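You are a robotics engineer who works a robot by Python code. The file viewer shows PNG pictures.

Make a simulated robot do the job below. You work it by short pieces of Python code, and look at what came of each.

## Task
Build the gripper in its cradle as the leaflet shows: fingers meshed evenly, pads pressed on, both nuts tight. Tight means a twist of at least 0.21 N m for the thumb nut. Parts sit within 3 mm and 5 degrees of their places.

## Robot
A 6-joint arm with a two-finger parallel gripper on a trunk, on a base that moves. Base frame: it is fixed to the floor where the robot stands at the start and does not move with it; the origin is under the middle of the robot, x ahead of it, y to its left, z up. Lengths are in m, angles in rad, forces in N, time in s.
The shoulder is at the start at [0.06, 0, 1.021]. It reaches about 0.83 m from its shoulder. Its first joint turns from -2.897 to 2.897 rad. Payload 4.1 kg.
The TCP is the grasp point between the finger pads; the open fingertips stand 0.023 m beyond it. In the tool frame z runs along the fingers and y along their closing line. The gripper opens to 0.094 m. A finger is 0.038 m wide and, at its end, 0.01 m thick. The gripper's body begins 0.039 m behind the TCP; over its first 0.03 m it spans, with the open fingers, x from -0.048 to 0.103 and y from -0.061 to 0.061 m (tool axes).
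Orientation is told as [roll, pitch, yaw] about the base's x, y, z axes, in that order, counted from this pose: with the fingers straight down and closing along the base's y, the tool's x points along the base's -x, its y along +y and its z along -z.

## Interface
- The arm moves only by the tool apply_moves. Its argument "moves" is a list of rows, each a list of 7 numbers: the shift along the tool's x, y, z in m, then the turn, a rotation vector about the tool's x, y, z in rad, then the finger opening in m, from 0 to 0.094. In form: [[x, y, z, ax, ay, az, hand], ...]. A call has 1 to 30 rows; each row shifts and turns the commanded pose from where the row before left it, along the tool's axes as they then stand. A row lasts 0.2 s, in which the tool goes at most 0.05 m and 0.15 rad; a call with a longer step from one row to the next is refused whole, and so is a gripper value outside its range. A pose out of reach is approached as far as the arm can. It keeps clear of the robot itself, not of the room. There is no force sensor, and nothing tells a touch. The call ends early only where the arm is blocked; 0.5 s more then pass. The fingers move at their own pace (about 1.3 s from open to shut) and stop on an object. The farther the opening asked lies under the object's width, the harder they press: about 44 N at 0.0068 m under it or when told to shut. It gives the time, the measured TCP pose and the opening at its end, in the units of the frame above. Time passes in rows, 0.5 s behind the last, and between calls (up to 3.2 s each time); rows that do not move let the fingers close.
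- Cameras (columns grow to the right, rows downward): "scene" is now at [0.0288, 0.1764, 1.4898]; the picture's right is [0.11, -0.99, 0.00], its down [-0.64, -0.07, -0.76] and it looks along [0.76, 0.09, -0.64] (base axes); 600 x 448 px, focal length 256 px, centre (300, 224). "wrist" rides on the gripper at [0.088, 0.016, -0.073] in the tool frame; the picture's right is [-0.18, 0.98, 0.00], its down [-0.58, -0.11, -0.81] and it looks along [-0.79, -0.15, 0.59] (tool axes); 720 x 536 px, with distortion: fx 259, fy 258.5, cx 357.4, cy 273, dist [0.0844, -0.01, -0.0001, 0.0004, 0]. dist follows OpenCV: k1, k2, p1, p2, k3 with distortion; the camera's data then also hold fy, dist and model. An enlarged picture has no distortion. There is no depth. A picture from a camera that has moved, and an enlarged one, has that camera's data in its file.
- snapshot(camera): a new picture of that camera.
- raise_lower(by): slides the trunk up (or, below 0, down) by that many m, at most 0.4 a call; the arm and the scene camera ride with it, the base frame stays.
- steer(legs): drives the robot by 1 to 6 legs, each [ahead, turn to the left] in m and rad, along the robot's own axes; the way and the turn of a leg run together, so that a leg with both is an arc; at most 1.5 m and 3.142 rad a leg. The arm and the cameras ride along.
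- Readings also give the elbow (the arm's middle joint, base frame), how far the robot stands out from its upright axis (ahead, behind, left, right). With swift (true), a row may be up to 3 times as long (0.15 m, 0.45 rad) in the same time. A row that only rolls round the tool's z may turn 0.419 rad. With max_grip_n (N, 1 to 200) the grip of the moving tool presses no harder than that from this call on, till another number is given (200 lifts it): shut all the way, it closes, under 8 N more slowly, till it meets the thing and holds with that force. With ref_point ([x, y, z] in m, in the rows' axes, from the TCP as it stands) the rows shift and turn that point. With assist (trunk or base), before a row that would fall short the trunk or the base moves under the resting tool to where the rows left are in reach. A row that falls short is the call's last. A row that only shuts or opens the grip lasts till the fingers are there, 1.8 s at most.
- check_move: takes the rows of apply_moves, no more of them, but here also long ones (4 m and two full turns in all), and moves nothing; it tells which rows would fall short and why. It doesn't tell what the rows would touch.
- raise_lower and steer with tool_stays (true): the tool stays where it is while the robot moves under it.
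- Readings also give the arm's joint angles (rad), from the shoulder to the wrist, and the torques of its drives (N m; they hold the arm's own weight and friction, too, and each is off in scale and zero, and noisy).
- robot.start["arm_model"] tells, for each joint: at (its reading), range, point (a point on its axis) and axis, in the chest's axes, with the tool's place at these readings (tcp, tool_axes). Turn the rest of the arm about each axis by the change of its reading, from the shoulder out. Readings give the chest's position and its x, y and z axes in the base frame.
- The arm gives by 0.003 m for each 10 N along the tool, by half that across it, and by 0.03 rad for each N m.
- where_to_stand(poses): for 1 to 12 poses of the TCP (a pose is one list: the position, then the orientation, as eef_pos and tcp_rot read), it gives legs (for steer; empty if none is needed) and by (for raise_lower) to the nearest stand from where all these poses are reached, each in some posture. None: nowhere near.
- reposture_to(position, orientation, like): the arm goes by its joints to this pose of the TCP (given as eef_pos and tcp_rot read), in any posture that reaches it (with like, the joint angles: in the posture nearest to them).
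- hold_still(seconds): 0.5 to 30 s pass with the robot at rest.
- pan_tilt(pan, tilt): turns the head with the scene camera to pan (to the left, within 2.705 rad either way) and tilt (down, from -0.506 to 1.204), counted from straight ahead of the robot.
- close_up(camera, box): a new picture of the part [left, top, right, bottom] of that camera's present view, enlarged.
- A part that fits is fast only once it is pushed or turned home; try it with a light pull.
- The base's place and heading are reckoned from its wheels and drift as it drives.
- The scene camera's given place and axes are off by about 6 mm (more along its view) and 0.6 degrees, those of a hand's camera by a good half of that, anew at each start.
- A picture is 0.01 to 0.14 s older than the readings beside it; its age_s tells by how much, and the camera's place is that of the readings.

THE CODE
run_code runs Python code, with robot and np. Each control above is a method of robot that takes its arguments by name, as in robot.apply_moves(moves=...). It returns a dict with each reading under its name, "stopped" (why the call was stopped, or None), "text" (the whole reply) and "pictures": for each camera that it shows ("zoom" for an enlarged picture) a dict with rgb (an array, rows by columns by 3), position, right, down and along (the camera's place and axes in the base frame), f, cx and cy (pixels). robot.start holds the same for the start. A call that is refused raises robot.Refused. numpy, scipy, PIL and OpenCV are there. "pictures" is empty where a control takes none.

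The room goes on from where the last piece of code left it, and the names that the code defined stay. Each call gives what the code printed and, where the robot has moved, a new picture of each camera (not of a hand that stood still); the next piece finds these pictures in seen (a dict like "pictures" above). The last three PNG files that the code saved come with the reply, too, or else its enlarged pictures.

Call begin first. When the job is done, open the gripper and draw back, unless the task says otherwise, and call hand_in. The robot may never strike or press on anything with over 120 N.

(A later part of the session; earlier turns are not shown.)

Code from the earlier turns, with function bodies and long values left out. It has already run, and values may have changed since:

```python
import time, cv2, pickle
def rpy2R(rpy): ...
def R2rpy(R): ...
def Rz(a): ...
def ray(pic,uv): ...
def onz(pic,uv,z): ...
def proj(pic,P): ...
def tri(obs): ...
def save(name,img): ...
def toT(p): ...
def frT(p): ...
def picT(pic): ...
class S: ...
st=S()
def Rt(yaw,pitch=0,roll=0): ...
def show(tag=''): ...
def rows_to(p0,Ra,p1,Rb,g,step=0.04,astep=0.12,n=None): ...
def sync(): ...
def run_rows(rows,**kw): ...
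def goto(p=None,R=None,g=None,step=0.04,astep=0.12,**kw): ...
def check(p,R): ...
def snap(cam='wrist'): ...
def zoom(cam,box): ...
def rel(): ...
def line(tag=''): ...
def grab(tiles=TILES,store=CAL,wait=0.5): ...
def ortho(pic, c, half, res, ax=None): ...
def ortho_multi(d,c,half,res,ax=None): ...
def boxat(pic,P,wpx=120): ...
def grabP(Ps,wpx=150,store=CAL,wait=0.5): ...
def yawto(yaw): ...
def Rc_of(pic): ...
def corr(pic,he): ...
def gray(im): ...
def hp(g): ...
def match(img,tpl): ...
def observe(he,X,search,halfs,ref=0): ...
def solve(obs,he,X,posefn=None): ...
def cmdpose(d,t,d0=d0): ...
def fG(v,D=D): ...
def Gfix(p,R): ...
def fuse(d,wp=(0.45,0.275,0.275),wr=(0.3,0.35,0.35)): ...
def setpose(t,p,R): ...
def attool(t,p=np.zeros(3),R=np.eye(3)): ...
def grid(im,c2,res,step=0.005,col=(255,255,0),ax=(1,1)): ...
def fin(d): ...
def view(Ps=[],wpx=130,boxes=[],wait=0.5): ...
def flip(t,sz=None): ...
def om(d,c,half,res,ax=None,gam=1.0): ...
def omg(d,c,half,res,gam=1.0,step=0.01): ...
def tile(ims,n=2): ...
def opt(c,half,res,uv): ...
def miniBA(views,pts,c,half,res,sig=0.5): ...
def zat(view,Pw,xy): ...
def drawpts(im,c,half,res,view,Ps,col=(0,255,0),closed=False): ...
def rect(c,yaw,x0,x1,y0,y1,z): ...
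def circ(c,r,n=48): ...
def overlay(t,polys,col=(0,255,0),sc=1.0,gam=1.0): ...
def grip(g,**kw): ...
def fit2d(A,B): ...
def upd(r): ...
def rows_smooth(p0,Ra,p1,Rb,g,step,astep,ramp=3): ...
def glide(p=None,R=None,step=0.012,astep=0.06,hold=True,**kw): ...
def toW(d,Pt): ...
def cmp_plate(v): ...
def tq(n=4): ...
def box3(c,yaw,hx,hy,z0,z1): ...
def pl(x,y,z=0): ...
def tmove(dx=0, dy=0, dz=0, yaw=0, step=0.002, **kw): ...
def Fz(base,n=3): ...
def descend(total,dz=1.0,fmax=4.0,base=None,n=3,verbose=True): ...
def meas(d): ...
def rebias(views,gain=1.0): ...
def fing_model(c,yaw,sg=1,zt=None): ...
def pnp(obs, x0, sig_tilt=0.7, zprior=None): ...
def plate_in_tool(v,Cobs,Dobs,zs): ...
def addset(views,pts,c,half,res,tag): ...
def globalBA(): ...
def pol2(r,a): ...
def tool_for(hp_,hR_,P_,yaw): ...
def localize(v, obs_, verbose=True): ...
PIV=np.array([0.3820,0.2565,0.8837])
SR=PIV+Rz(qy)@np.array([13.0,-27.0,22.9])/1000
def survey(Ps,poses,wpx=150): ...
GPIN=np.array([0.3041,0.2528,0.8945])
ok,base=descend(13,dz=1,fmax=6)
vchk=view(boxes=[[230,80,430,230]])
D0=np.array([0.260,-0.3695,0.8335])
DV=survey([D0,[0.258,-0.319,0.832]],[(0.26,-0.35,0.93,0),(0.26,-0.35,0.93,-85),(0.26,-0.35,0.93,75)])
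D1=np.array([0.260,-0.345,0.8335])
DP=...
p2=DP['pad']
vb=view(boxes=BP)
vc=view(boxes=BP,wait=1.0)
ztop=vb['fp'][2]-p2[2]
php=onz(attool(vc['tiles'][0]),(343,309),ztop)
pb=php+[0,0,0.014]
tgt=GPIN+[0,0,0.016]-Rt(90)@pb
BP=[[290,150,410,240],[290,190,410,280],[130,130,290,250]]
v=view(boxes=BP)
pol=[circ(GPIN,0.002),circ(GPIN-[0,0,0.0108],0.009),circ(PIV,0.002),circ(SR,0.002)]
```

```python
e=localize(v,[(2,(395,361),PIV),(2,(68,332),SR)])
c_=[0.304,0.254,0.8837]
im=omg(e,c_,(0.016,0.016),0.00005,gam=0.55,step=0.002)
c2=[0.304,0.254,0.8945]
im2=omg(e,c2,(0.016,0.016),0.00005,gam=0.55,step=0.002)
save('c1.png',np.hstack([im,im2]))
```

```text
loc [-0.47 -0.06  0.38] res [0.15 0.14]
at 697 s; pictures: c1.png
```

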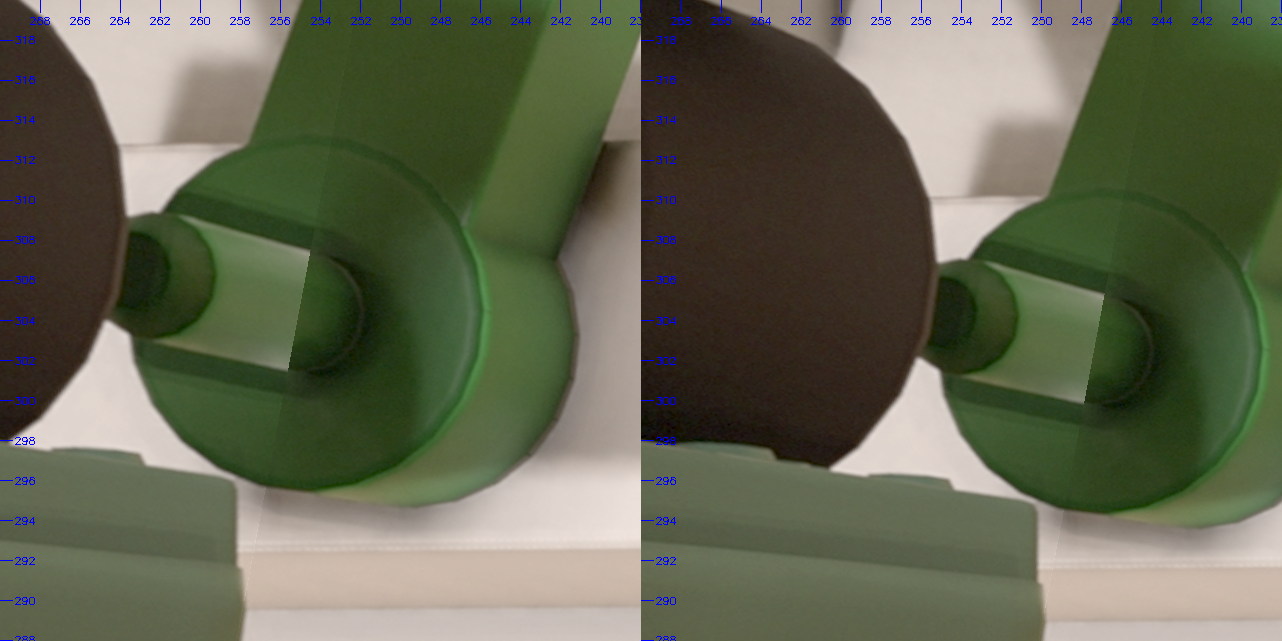

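```python
GPIN=np.array([0.30435,0.2547,0.8945])
d=GPIN-toW(e,pb)[0]; print(d*1000)
glide(st.cp+[d[0],d[1],d[2]+0.002],step=0.003)
ok,base=descend(12,dz=1.5,fmax=4,n=2)
v2_=view(boxes=BP[:2]); show()
save('c1.png',tile([t['rgb'] for t in v2_['T']]))
```

```text
[  1.0345   1.7871 -16.5164]
z 0.9220 F 0.8 [-1.4  0.5  0.7] [0.11 0.   0.04] [ -0.24 -10.67  -0.14  -6.72   0.13  -0.06   0.  ]
z 0.9205 F 0.9 [-1.3  0.6 -0.6] [0.11 0.   0.04] [ -0.1  -10.63  -0.5   -6.48   0.15  -0.1    0.02]
z 0.9190 F -0.6 [-1.1 -0.3  1.3] [0.11 0.   0.04] [ -0.1  -11.18  -0.52  -6.48   0.15  -0.05  -0.02]
z 0.9175 F -0.6 [-0.8 -0.4  1.5] [0.11 0.   0.04] [ -0.28 -11.17  -0.39  -6.54   0.13  -0.02   0.  ]
z 0.9160 F -0.1 [-1.   1.4  0. ] [0.11 0.   0.04] [ -0.32 -10.98  -0.24  -6.41   0.14  -0.06   0.  ]
z 0.9145 F -0.7 [-0.5  0.6  0.7] [0.11 0.   0.04] [ -0.23 -11.2   -0.32  -6.65   0.11  -0.03   0.  ]
z 0.9130 F -0.3 [-1.4  0.9  0.9] [0.11 0.   0.04] [ -0.36 -11.08  -0.44  -6.36   0.13  -0.06   0.01]
z 0.9115 F -0.9 [-1.1  1.4  1. ] [0.11 0.   0.04] [ -0.17 -11.28  -0.48  -6.18   0.14  -0.08   0.02]
 p [0.304  0.2565 0.9126] rpy [ 0.   -0.11 90.04] w 0.02 | cmd-err mm [-1.08  1.42  1.13] deg [0.11 0.   0.04] q [-0.81  0.22  0.    2.2   0.    0.72 -0.76] tq [ -0.16 -11.19  -0.35  -6.21   0.12  -0.01   0.  ]
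at 713 s; pictures: scene, wrist, c1.png
```

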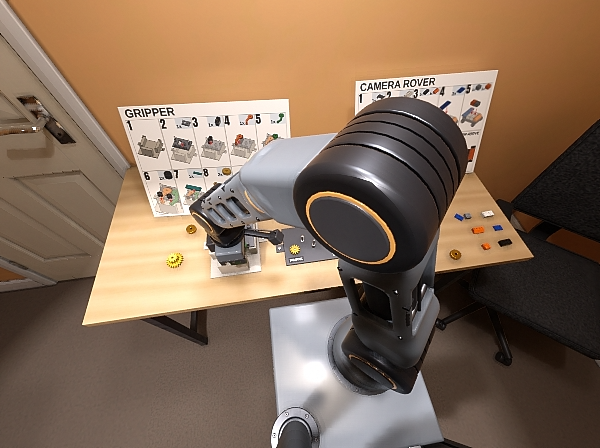

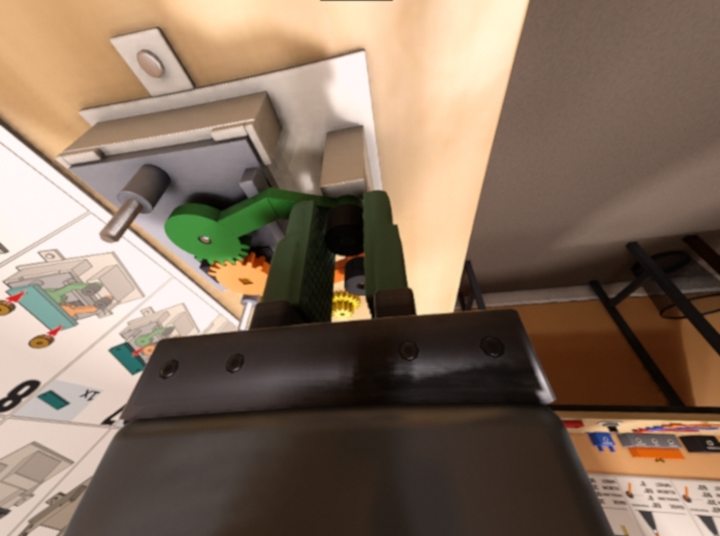

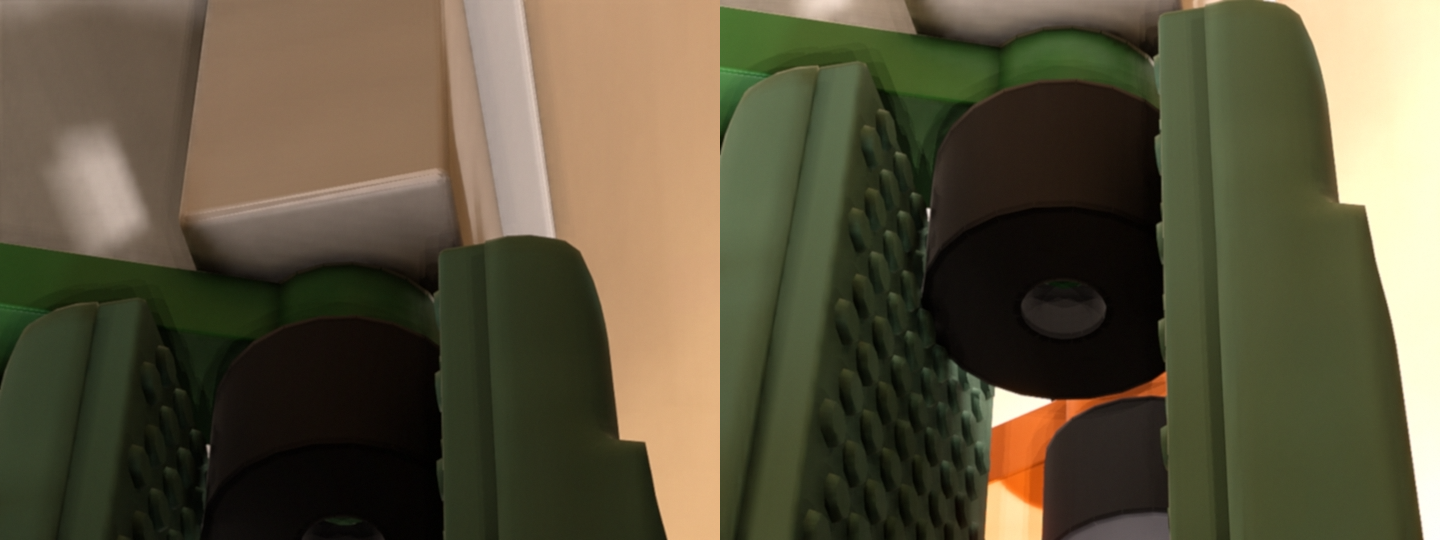

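```python
ok,_=descend(13,dz=1,fmax=25,base=base,n=2); v0=view(boxes=BP[1:2],wait=0)
glide([st.cp[0],st.cp[1],0.9110],step=0.002); print(Fz(base)); va=view(boxes=BP[1:2],wait=0)
glide([st.cp[0],st.cp[1],0.9138],step=0.001); print(Fz(base)); vb=view(boxes=BP[1:2],wait=0); show()
save('c1.png',tile([overlay(x['T'][0],[],gam=0.6) for x in (v2_.copy()|{'T':v2_['T'][1:]},v0,va,vb)]))
```

```text
z 0.9105 F -0.1 [-1.2 -0.5  1. ] [0.11 0.   0.04] [ -0.38 -11.    -0.56  -5.85   0.15  -0.     0.02]
z 0.9095 F 2.9 [-1.2  0.6  2.6] [0.11 0.   0.04] [-0.65 -9.95 -0.48 -5.87  0.23 -0.05 -0.02]
z 0.9085 F 7.7 [-0.9  0.5  3.5] [ 0.52 -0.29 -0.02] [ 0.43 -8.25 -0.7  -3.75 -0.    0.11 -0.02]
z 0.9075 F 7.6 [-0.9  0.4  4.5] [ 0.34 -0.23  0.15] [ 0.18 -8.27 -0.58 -4.21  0.02  0.07 -0.02]
z 0.9065 F 9.6 [-0.8  0.5  5.5] [ 0.23 -0.23  0.04] [-0.26 -7.58 -0.43 -4.19  0.18 -0.22  0.02]
z 0.9055 F 12.9 [-0.8  0.2  6.5] [ 0.4  -0.17  0.15] [ 0.12 -6.4  -0.26 -3.    0.02  0.03 -0.02]
z 0.9045 F 14.4 [-0.7  0.4  7.5] [ 0.34 -0.29 -0.02] [-0.23 -5.86 -0.52 -3.28  0.13 -0.34  0.02]
z 0.9035 F 17.2 [-0.7  0.5  8.4] [ 0.34 -0.29 -0.02] [-0.3  -4.88 -0.4  -2.66  0.18 -0.42 -0.04]
z 0.9025 F 20.2 [-0.6  0.7  9.4] [ 0.34 -0.4  -0.02] [-0.52 -3.83 -0.39 -2.11  0.08 -0.5  -0.03]
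z 0.9015 F 22.6 [-0.5  0.9 10.4] [ 0.34 -0.4  -0.02] [-0.52 -2.98 -0.53 -1.96  0.08 -0.55 -0.  ]
z 0.9005 F 24.1 [-0.7  0.7 11.8] [ 0.34 -0.4  -0.08] [-0.35 -2.44 -0.5  -1.13  0.22 -0.52 -0.05]
z 0.8995 F 28.2 [-0.5  0.9 12.7] [ 0.4  -0.34 -0.02] [-0.48 -0.99 -0.38 -0.69  0.1  -0.56 -0.06]
(np.float64(-0.05654619350731759), array([ -0.46, -10.98,  -0.44,  -6.52,   0.13,  -0.02,   0.01]))
(np.float64(-0.42409645130488693), array([ -0.38, -11.11,  -0.25,  -6.25,   0.14,  -0.05,   0.01]))
 p [0.3038 0.2558 0.9143] rpy [-0.06 -0.23 90.04] w 0.0201 | cmd-err mm [-1.26  0.74  0.5 ] deg [ 0.23 -0.06  0.04] q [-0.81  0.21  0.    2.2   0.    0.73 -0.76] tq [ -0.52 -10.93  -0.19  -6.28   0.15  -0.06  -0.04]
at 735 s; pictures: scene, wrist, c1.png
```

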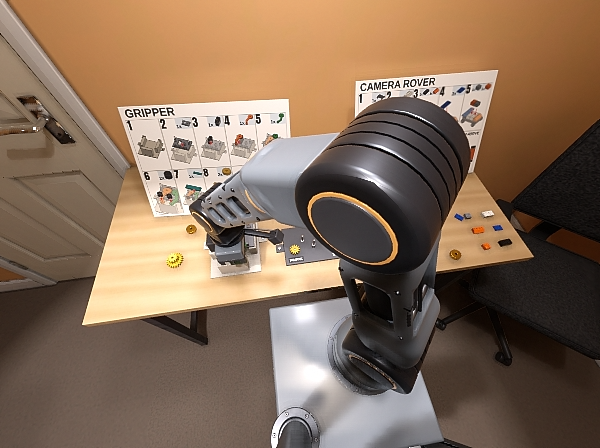

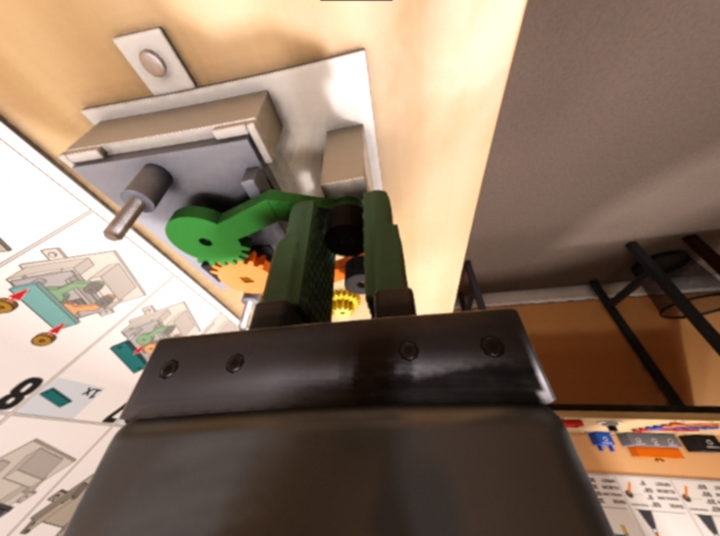

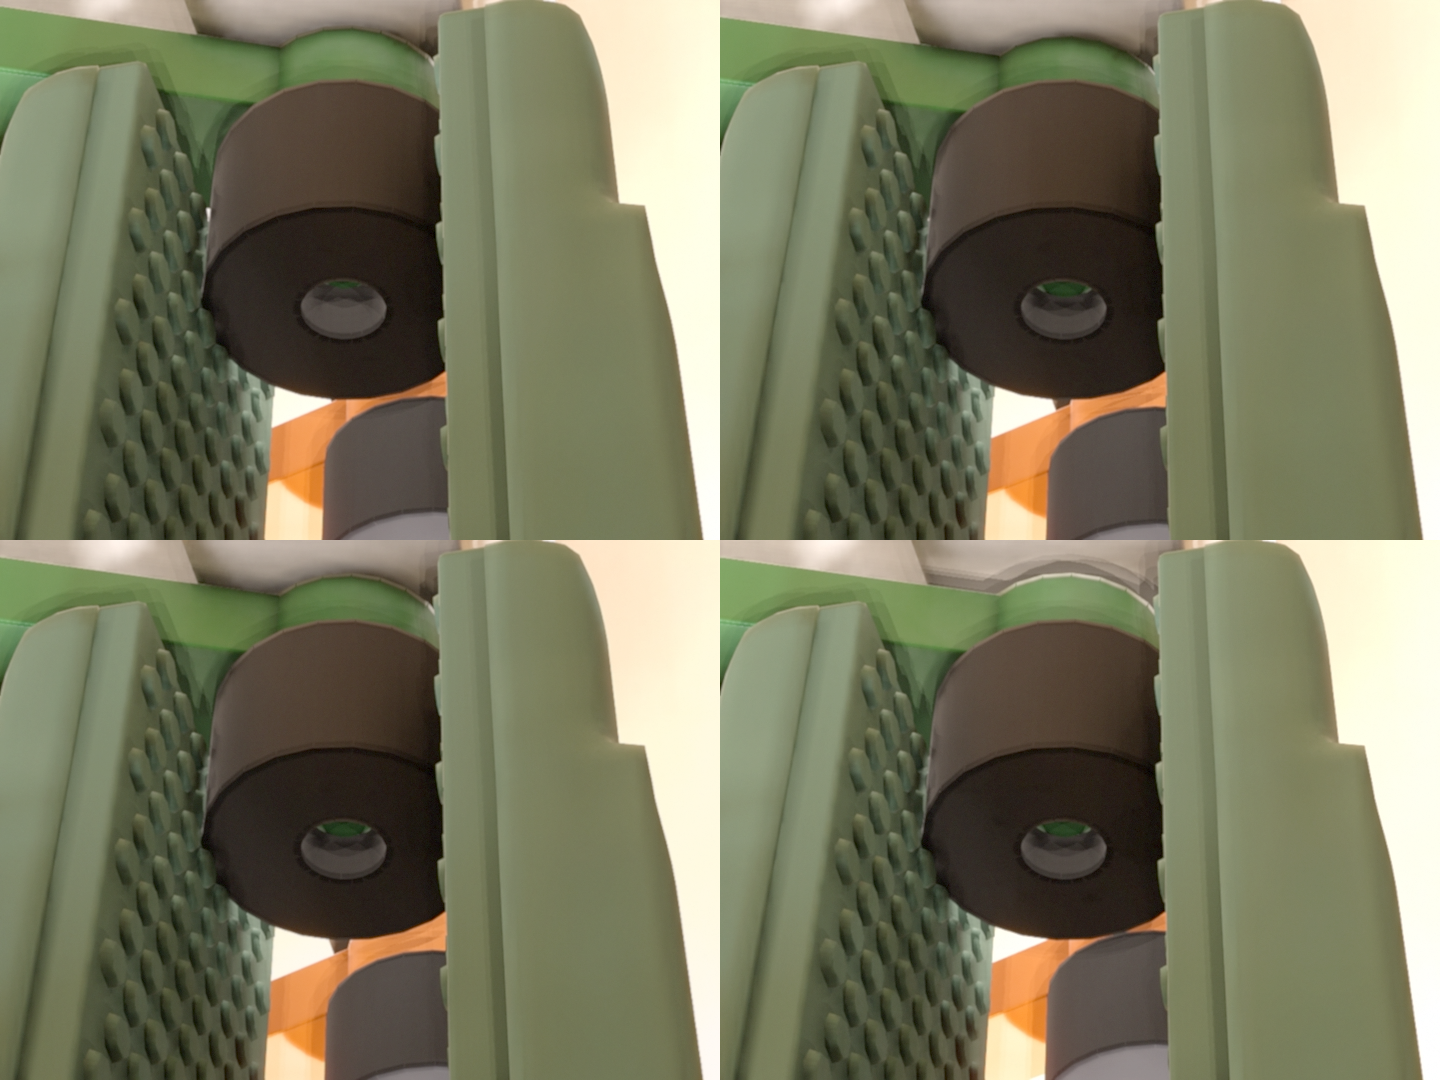

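```python
glide([st.cp[0],st.cp[1],0.9090],step=0.001); print(Fz(base))
glide([st.cp[0],st.cp[1],0.9105],step=0.001)
print(grip(0.031))
glide(st.cp+[0,0,0.04],step=0.005,hold=False)
goto([0.345,0.28,0.985],g=0.08)
QV5=survey([pl(0,35,20),pl(0,-35,20),pl(-80,0,30)],[(0.355,0.29,0.985,90),(0.35,0.275,0.985,0),(0.355,0.265,0.985,-90)],wpx=170)
Q3=np.array([0.355,0.277,0.884])
save('c1.png',tile([omg(d,Q3,(0.068,0.07),0.00025,gam=0.8) for d in QV5],3))
```

```text
(np.float64(3.9865066422659754), array([-0.03, -9.55, -0.33, -4.91,  0.04,  0.07, -0.01]))
0.0309
[ 0.2 -0.1  0.6]
[-0.3  0.  -0.1]
[-0.5  0.5 -0.4]
at 752 s; pictures: scene, wrist, c1.png
```

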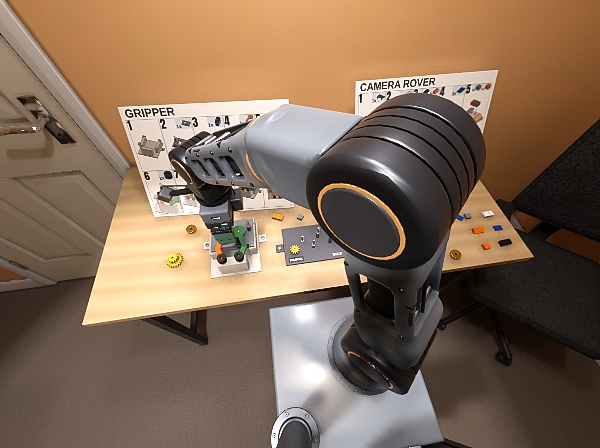

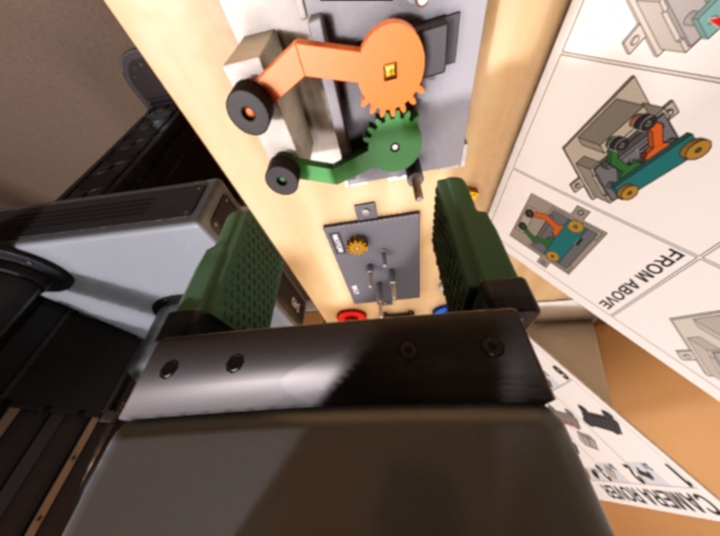

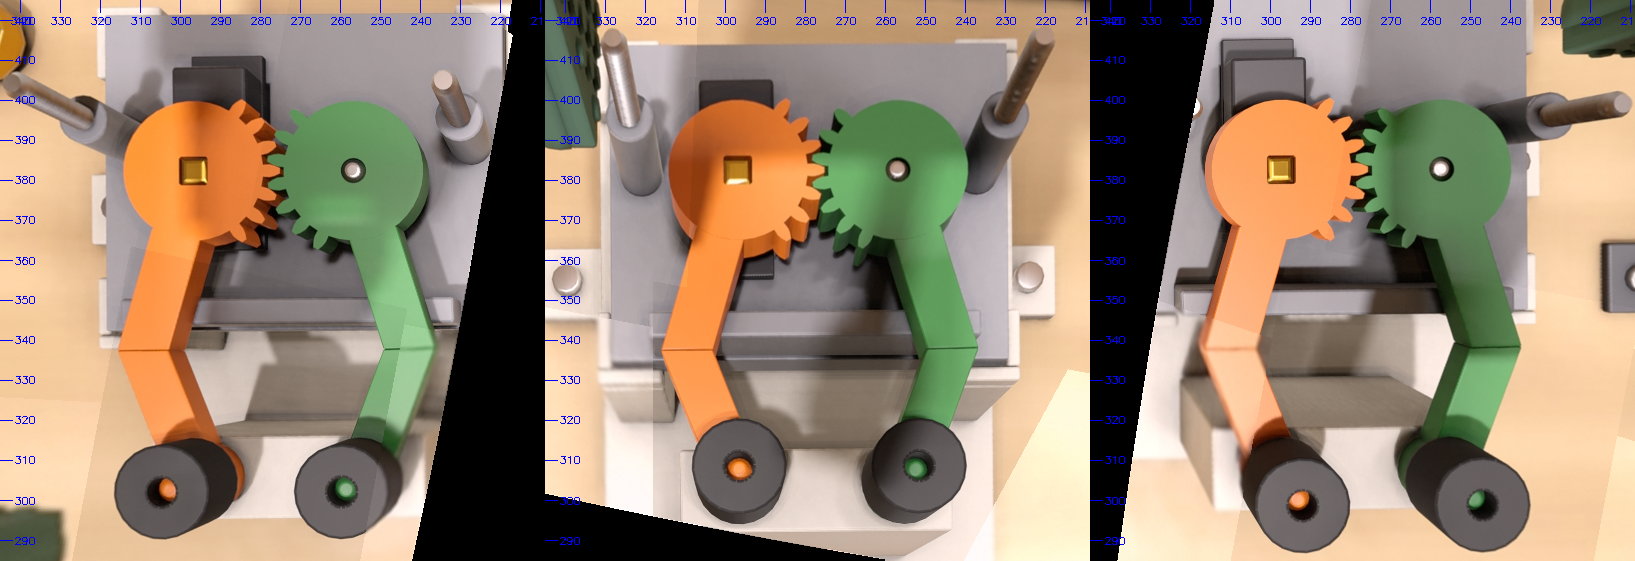

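```python
pts=dict(oh=[(193,170),(192,170),(191,169)],gh=[(353,170),(353,169),(351,169)],op=[(161,492),(193,464),(214,506)],gp=[(341,491),(375,464),(394,505)],sl=[(13,83),(67,36),None],sr=[(442,78),(501,35),(532,103)])
Q5=miniBA(QV5,pts,Q3,(0.068,0.07),0.00025)
for a,b in (('oh','op'),('gh','gp')):
    d_=Q5[a]-Q5[b]; print(np.degrees(np.arctan2(d_[1],d_[0])))
yawto(0); goto([0.42,0.0,0.98],Rt(0),g=0.05); yawto(-90); goto([0.42,0.0,0.93],Rt(-90))
v=view()
sc_=snap('scene'); b=boxat(sc_,[0.42,0.04,1.0],110); z=zoom('scene',b)
pol=[toW(v,np.array([[x,0.0207,-0.069],[x,0.0207,-0.11]])) for x in (0.0865,0.1,0.11,0.12,0.13)]+[toW(v,np.array([[-0.048,0,-0.039],[0.048,0,-0.039],[0.048,0,-0.06],[-0.048,0,-0.06]])),toW(v,np.array([[-0.019,-0.025,0.023],[0.019,-0.025,0.023]]))]
save('c1.png',overlay(z,pol,sc=1.8))
```

```text
view offsets [[0.08, -0.01, 0.12], [-0.04, 0.07, -0.32], [-0.04, -0.07, 0.16]]
oh [382.7 297.  883.5] [0.06, 0.1, 0.07]
gh [382.7 256.9 883.7] [0.02, 0.05, 0.03]
op [304.9 296.5 898.3] [0.19, 0.25, 0.04]
gp [305.  255.1 898.2] [0.03, 0.04, 0.03]
sl [395.4 323.9 906.4] [0.15, 0.15]
sr [396.  230.2 906.4] [0.35, 0.36, 0.07]
0.3794126372669023
1.283770942846315
at 759 s; pictures: scene, wrist, c1.png
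```

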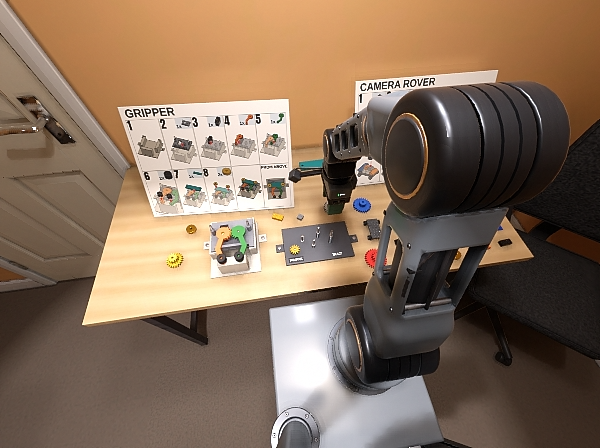

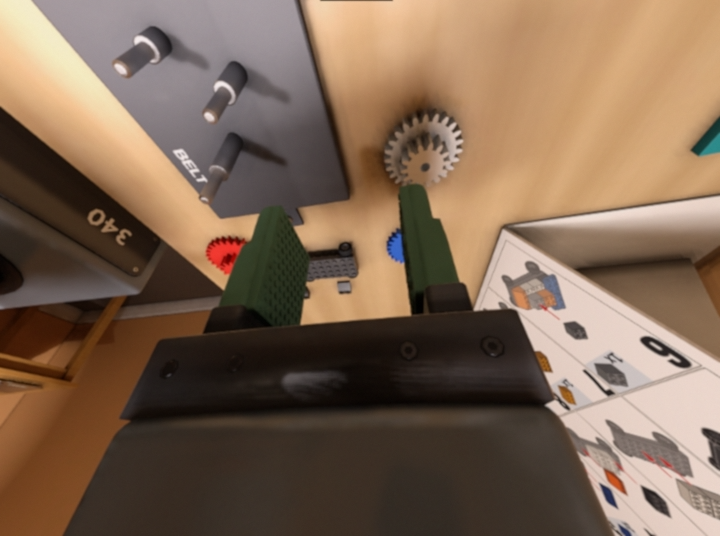

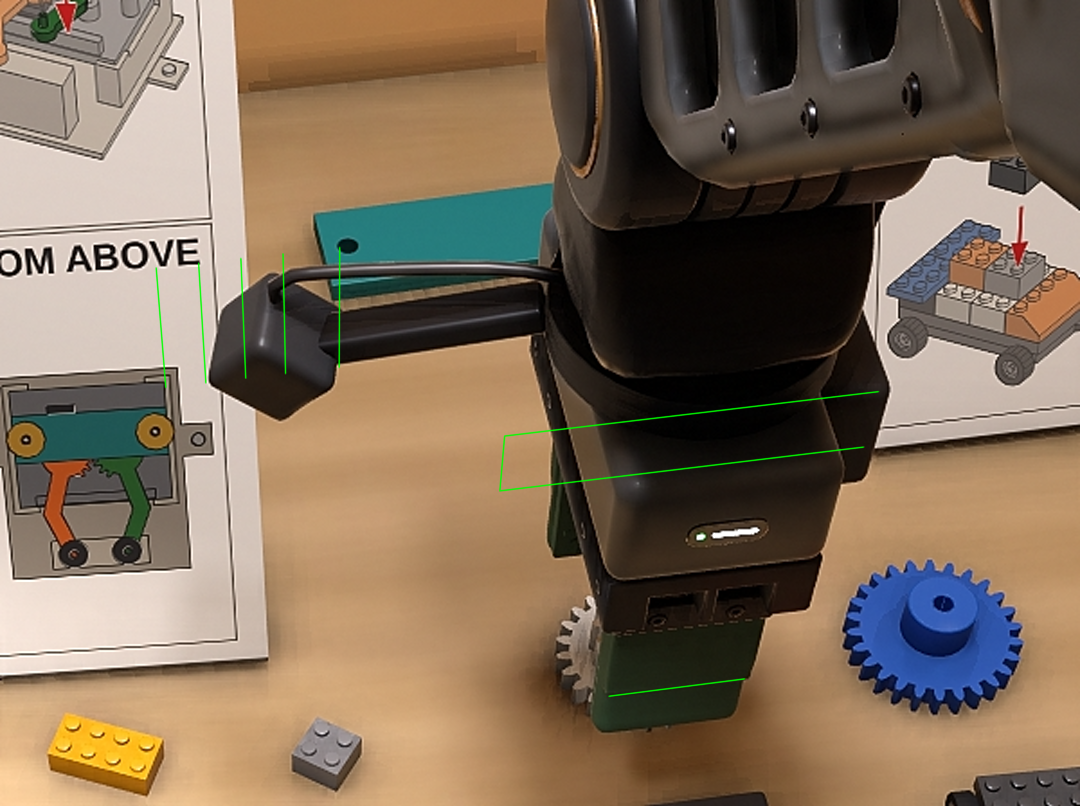

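```python
goto([0.42,0.0,0.95],Rt(-90)); yawto(0); goto([0.55,0.0,0.95],Rt(0),g=0.06,step=0.03)
K0=np.array([0.655,-0.001,0.827])
KV=[]
for (x,y,z,yaw) in [(0.62,-0.015,0.92,0),(0.63,0.01,0.92,35),(0.63,-0.02,0.92,-25)]:
    goto([x,y,z],Rt(yaw),step=0.02); st.yaw=yaw
    KV.append(view([K0+[0,0.042,0],K0-[0,0.042,0]],wpx=140)); print(((KV[-1]['fp']-st.cp)*1000).round(1))
save('c1.png',tile([omg(d,K0,(0.07,0.03),0.00017,gam=0.8) for d in KV],2))
save('c2.png',omg(KV[1],[0.64,0,0.822],(0.15,0.12),0.0003))
```

```text
[-1.3  0.  -0.9]
[-0.4  0.2 -0.3]
[-0.1  0.4 -0.5]
at 769 s; pictures: scene, wrist, c1.png, c2.png
```

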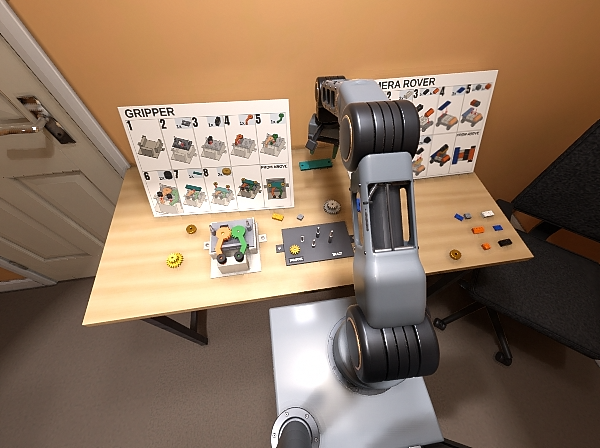

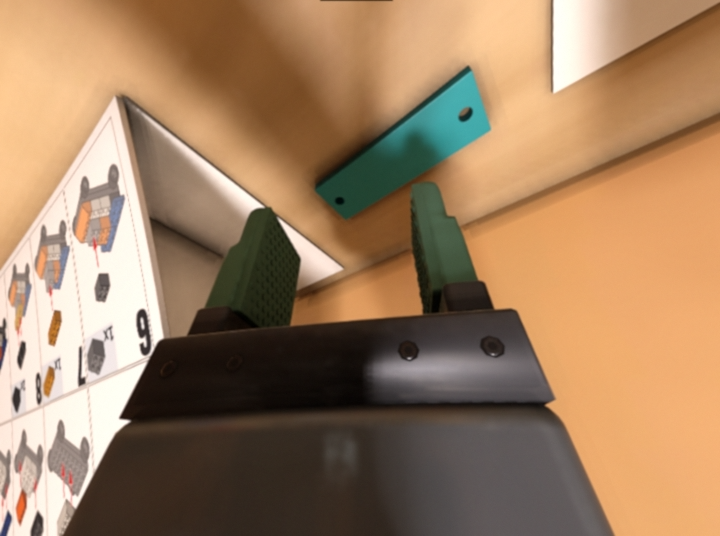

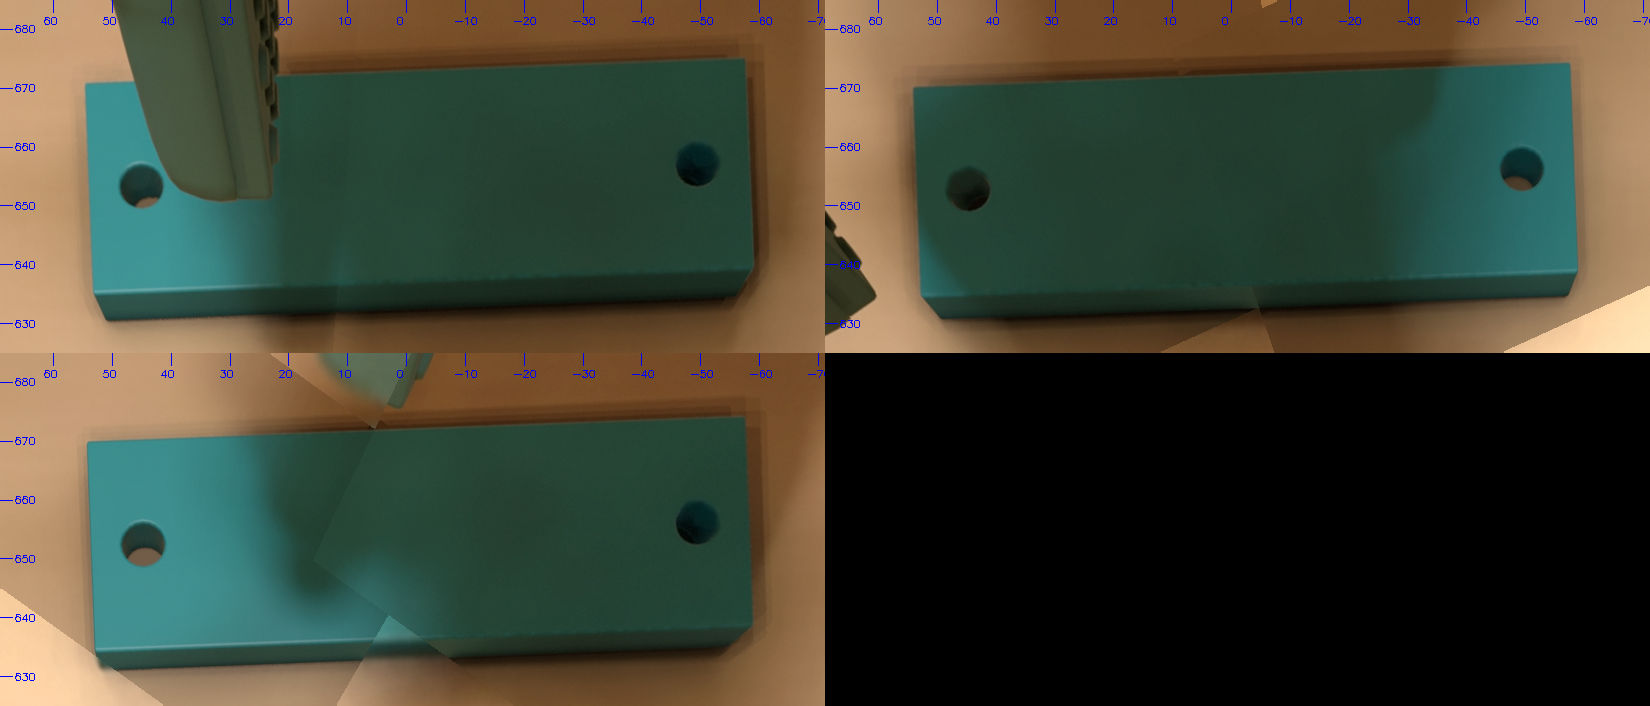

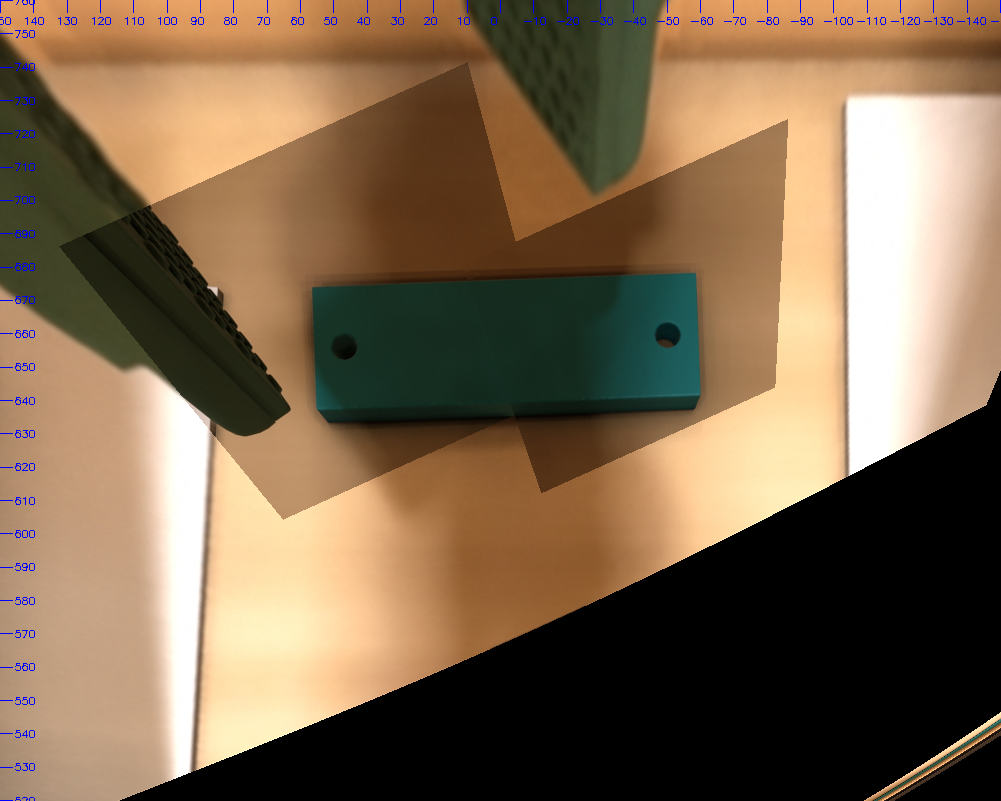

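```python
KP=miniBA(KV,dict(hL=[(141,185),(143,189),(143,190)],hR=[(698,163),(697,169),(697,169)],rl=[(85,84),(88,88),(87,89)],rr=[(745,58),(745,63),(745,64)],fl=[(94,293),(97,297),(95,298)],fr=[(754,267),(753,272),(753,273)]),K0,(0.07,0.03),0.00017)
rebias(KV,0.6)
kc=(KP['hL']+KP['hR'])/2; d_=KP['hL']-KP['hR']; ky=np.arctan2(d_[1],d_[0])-np.pi/2; print(kc,np.degrees(ky),np.linalg.norm(d_))
goto([0.60,0.0,0.93],Rt(0),step=0.02); goto([0.44,0.025,0.94],Rt(0),step=0.03); yawto(92); goto([0.44,0.029,0.94],Rt(90+np.degrees(ky)),g=0.05)
kg=kc+Rz(ky)@np.array([0,0.0245,0]); print(kg, check([kg[0],kg[1],0.843],st.cR))
glide([0.52,0.029,0.90],step=0.01,hold=False); print(tq(2))
glide([0.57,0.029,0.885],step=0.006,hold=False); print(tq(2)); show()
v=view()
sc_=snap('scene'); z=zoom('scene',[250,90,390,195]); save('c1.png',cv2.resize(z['rgb'],None,fx=1.6,fy=1.6,interpolation=cv2.INTER_CUBIC))
```

```text
view offsets [[-0.22, -0.11, -0.44], [0.07, 0.16, 0.15], [0.14, -0.05, 0.21]]
hL [652.5  44.7 827.6] [0.05, 0.03, 0.03]
hR [655.9 -49.2 827.8] [0.09, 0.11, 0.05]
rl [670.   54.3 827.1] [0.07, 0.05, 0.04]
rr [673.8 -57.3 827.8] [0.05, 0.02, 0.03]
fl [634.6  52.9 826.9] [0.05, 0.03, 0.07]
fr [638.3 -58.6 827.9] [0.07, 0.02, 0.05]
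bias mm [-0.68  0.24 -0.61] deg [ 0.06  0.04 -0.05]
[ 0.6542 -0.0023  0.8277] 2.0974111360098067 0.09397030436951556
[0.6533 0.0222 0.8277] every row is in reach
[ -0.49 -16.01  -0.64  -7.     0.11  -0.07   0.02]
[ -0.12 -17.98  -0.41  -7.22   0.14  -0.02  -0.03]
 p [0.5703 0.0287 0.8857] rpy [ 0.06 -0.17 91.87] w 0.0496 | cmd-err mm [ 0.33 -0.31  0.7 ] deg [ 0.17  0.06 -0.23] q [-0.06  0.67  0.    1.57  0.    0.9  -1.55] tq [ -0.27 -18.14  -0.41  -7.21   0.12  -0.05  -0.02]
at 782 s; pictures: scene, wrist, c1.png
```

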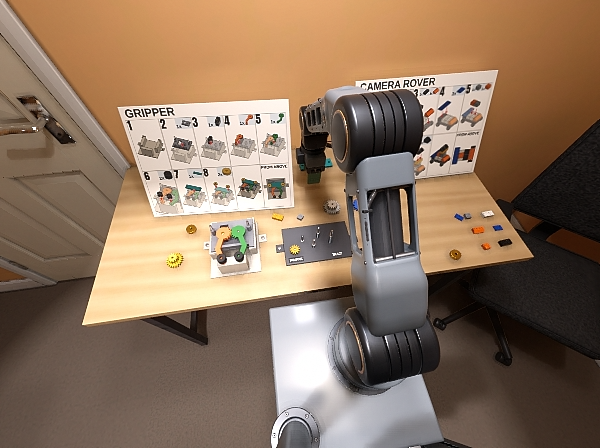

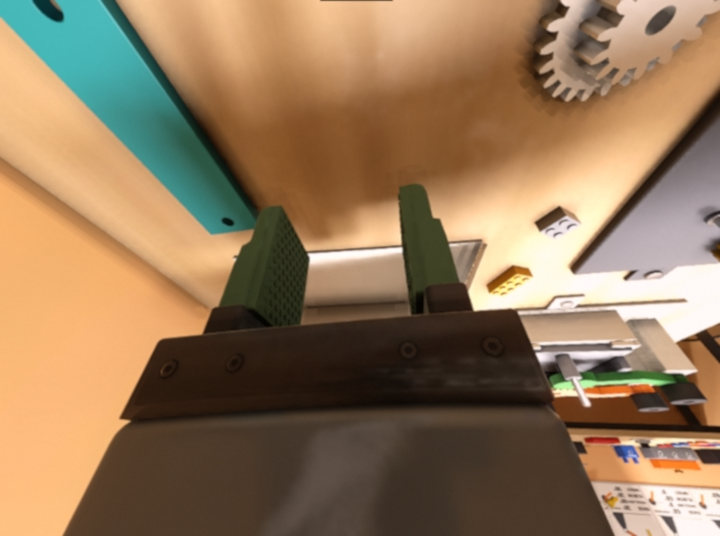

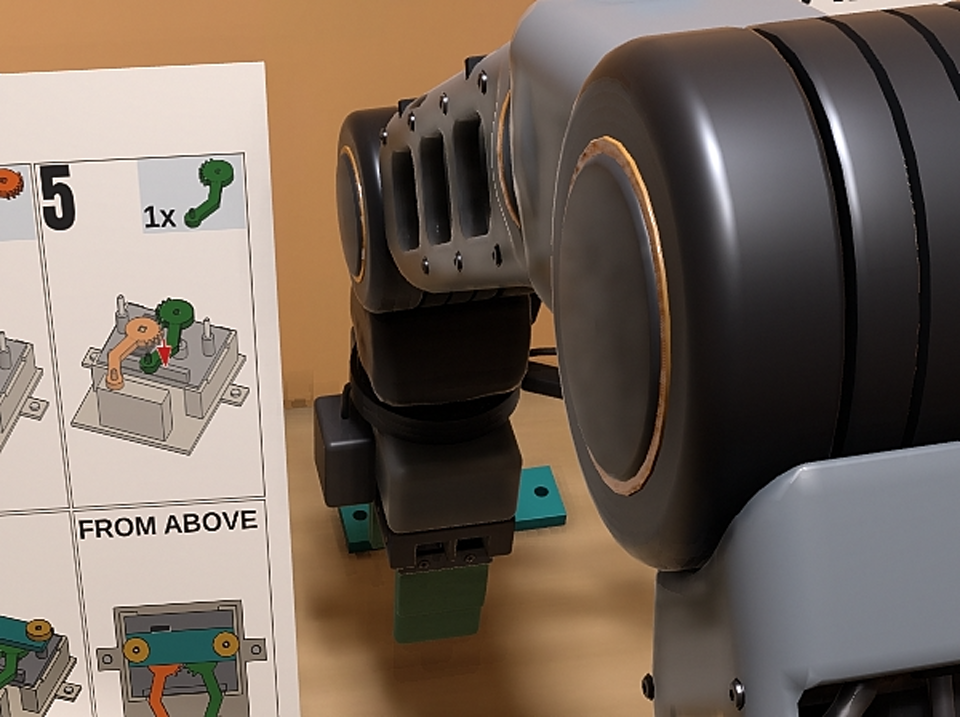

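```python
glide([0.62,0.027,0.875],step=0.005,hold=False); print(tq(2))
glide([kg[0],0.025,0.868],step=0.005,hold=False); print(tq(2))
glide([kg[0],kg[1],0.856],step=0.004,hold=False); print(tq(2))
BK=[[200,0,400,150],[280,190,420,295]]
v=view(boxes=BK); show()
pol=[rect(kc,ky,-.018,.018,-.056,.056,kc[2]),circ(KP['hL'],0.0037),circ(KP['hR'],0.0037)]
save('c1.png',tile([overlay(t,pol,gam=0.7,col=(255,0,255)) for t in v['T']]))
```

```text
[ -0.15 -20.17  -0.2   -7.42   0.14  -0.04  -0.04]
[ -0.36 -21.64  -0.51  -8.02   0.15  -0.06   0.  ]
[ -0.4  -21.28  -0.4   -7.62   0.14  -0.09   0.02]
 p [0.6531 0.0233 0.8557] rpy [ 0.06 -0.17 91.87] w 0.0496 | cmd-err mm [-0.26  1.08 -0.3 ] deg [ 0.17  0.06 -0.23] q [-0.04  0.98  0.    1.09  0.    1.07 -1.57] tq [ -0.37 -21.33  -0.32  -7.9    0.12  -0.03   0.04]
at 791 s; pictures: scene, wrist, c1.png
```

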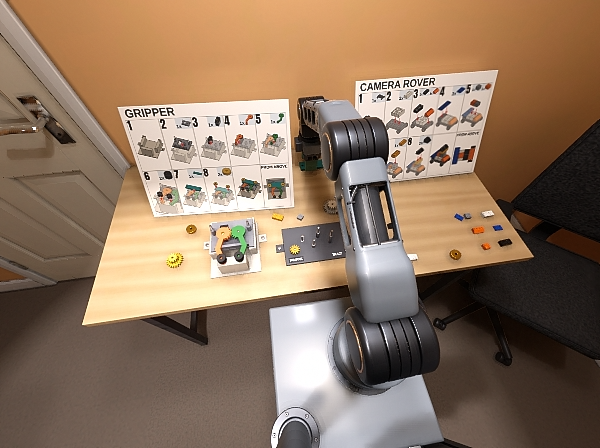

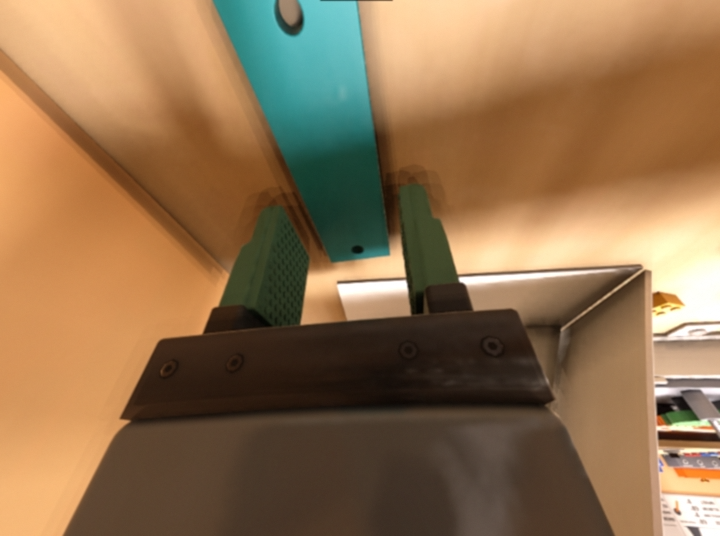

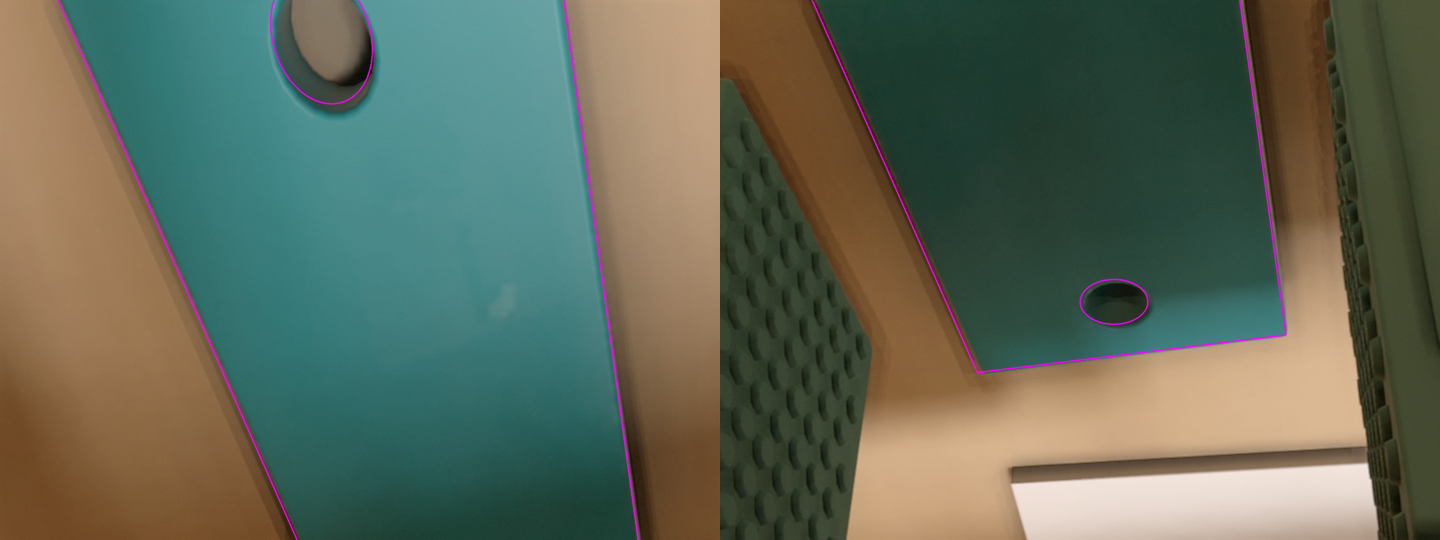

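```python
glide([kg[0],kg[1],0.846],step=0.003,hold=False)
ok,base=descend(6,dz=0.7,fmax=1.8); print(st.p)
glide(st.cp+[0,0,0.0024],step=0.002,hold=False); print(Fz(base))
BK=[[220,0,360,105],[290,205,410,295]]
print(grip(0.0)); show()
vb=view(boxes=BK)
glide(st.cp+[0,0,0.006],step=0.003); vc=view(boxes=BK,wait=1.5); show()
save('c1.png',tile([overlay(t,pol if x is not vc else [],gam=0.6,col=(255,0,255)) for x in (vb,vc) for t in x['T']]))
```

```text
z 0.8453 F -0.6 [-0.8 -0.2  0.1] [ 0.17  0.06 -0.23] [ -0.27 -21.8   -0.33  -7.48   0.14  -0.06  -0.03]
z 0.8446 F -0.0 [ 0.8 -0.1 -0.5] [ 0.17  0.06 -0.23] [ -0.34 -21.48  -0.44  -7.52   0.12  -0.04   0.01]
z 0.8439 F -0.8 [ 1.1  0.3 -0.7] [ 0.17  0.06 -0.23] [ -0.05 -21.92  -0.3   -7.57   0.14  -0.03  -0.01]
z 0.8432 F 2.5 [ 0.3 -0.8  0.3] [ 0.06  0.   -0.23] [ -0.56 -19.96  -0.37  -6.59   0.21   0.17   0.01]
[0.6536 0.0214 0.8435]
(np.float64(-0.2694743888950019), array([ -0.17, -21.62,  -0.6 ,  -7.66,   0.12,  -0.02,   0.02]))
0.0347
 p [0.6541 0.0232 0.8445] rpy [ 0.06 -0.17 91.87] w 0.0347 | cmd-err mm [ 0.78  0.97 -1.1 ] deg [ 0.17  0.06 -0.23] q [-0.04  1.    0.    1.09  0.    1.05 -1.57] tq [ -0.17 -21.38  -0.57  -7.43   0.19  -0.03   0.  ]
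 p [0.6541 0.0232 0.8509] rpy [ 0.06 -0.17 91.87] w 0.0347 | cmd-err mm [ 0.78  0.97 -0.7 ] deg [ 0.17  0.06 -0.23] q [-0.04  1.    0.    1.08  0.    1.06 -1.57] tq [ -0.43 -21.81  -0.15  -7.77   0.15  -0.05  -0.06]
at 809 s; pictures: scene, wrist, c1.png
```

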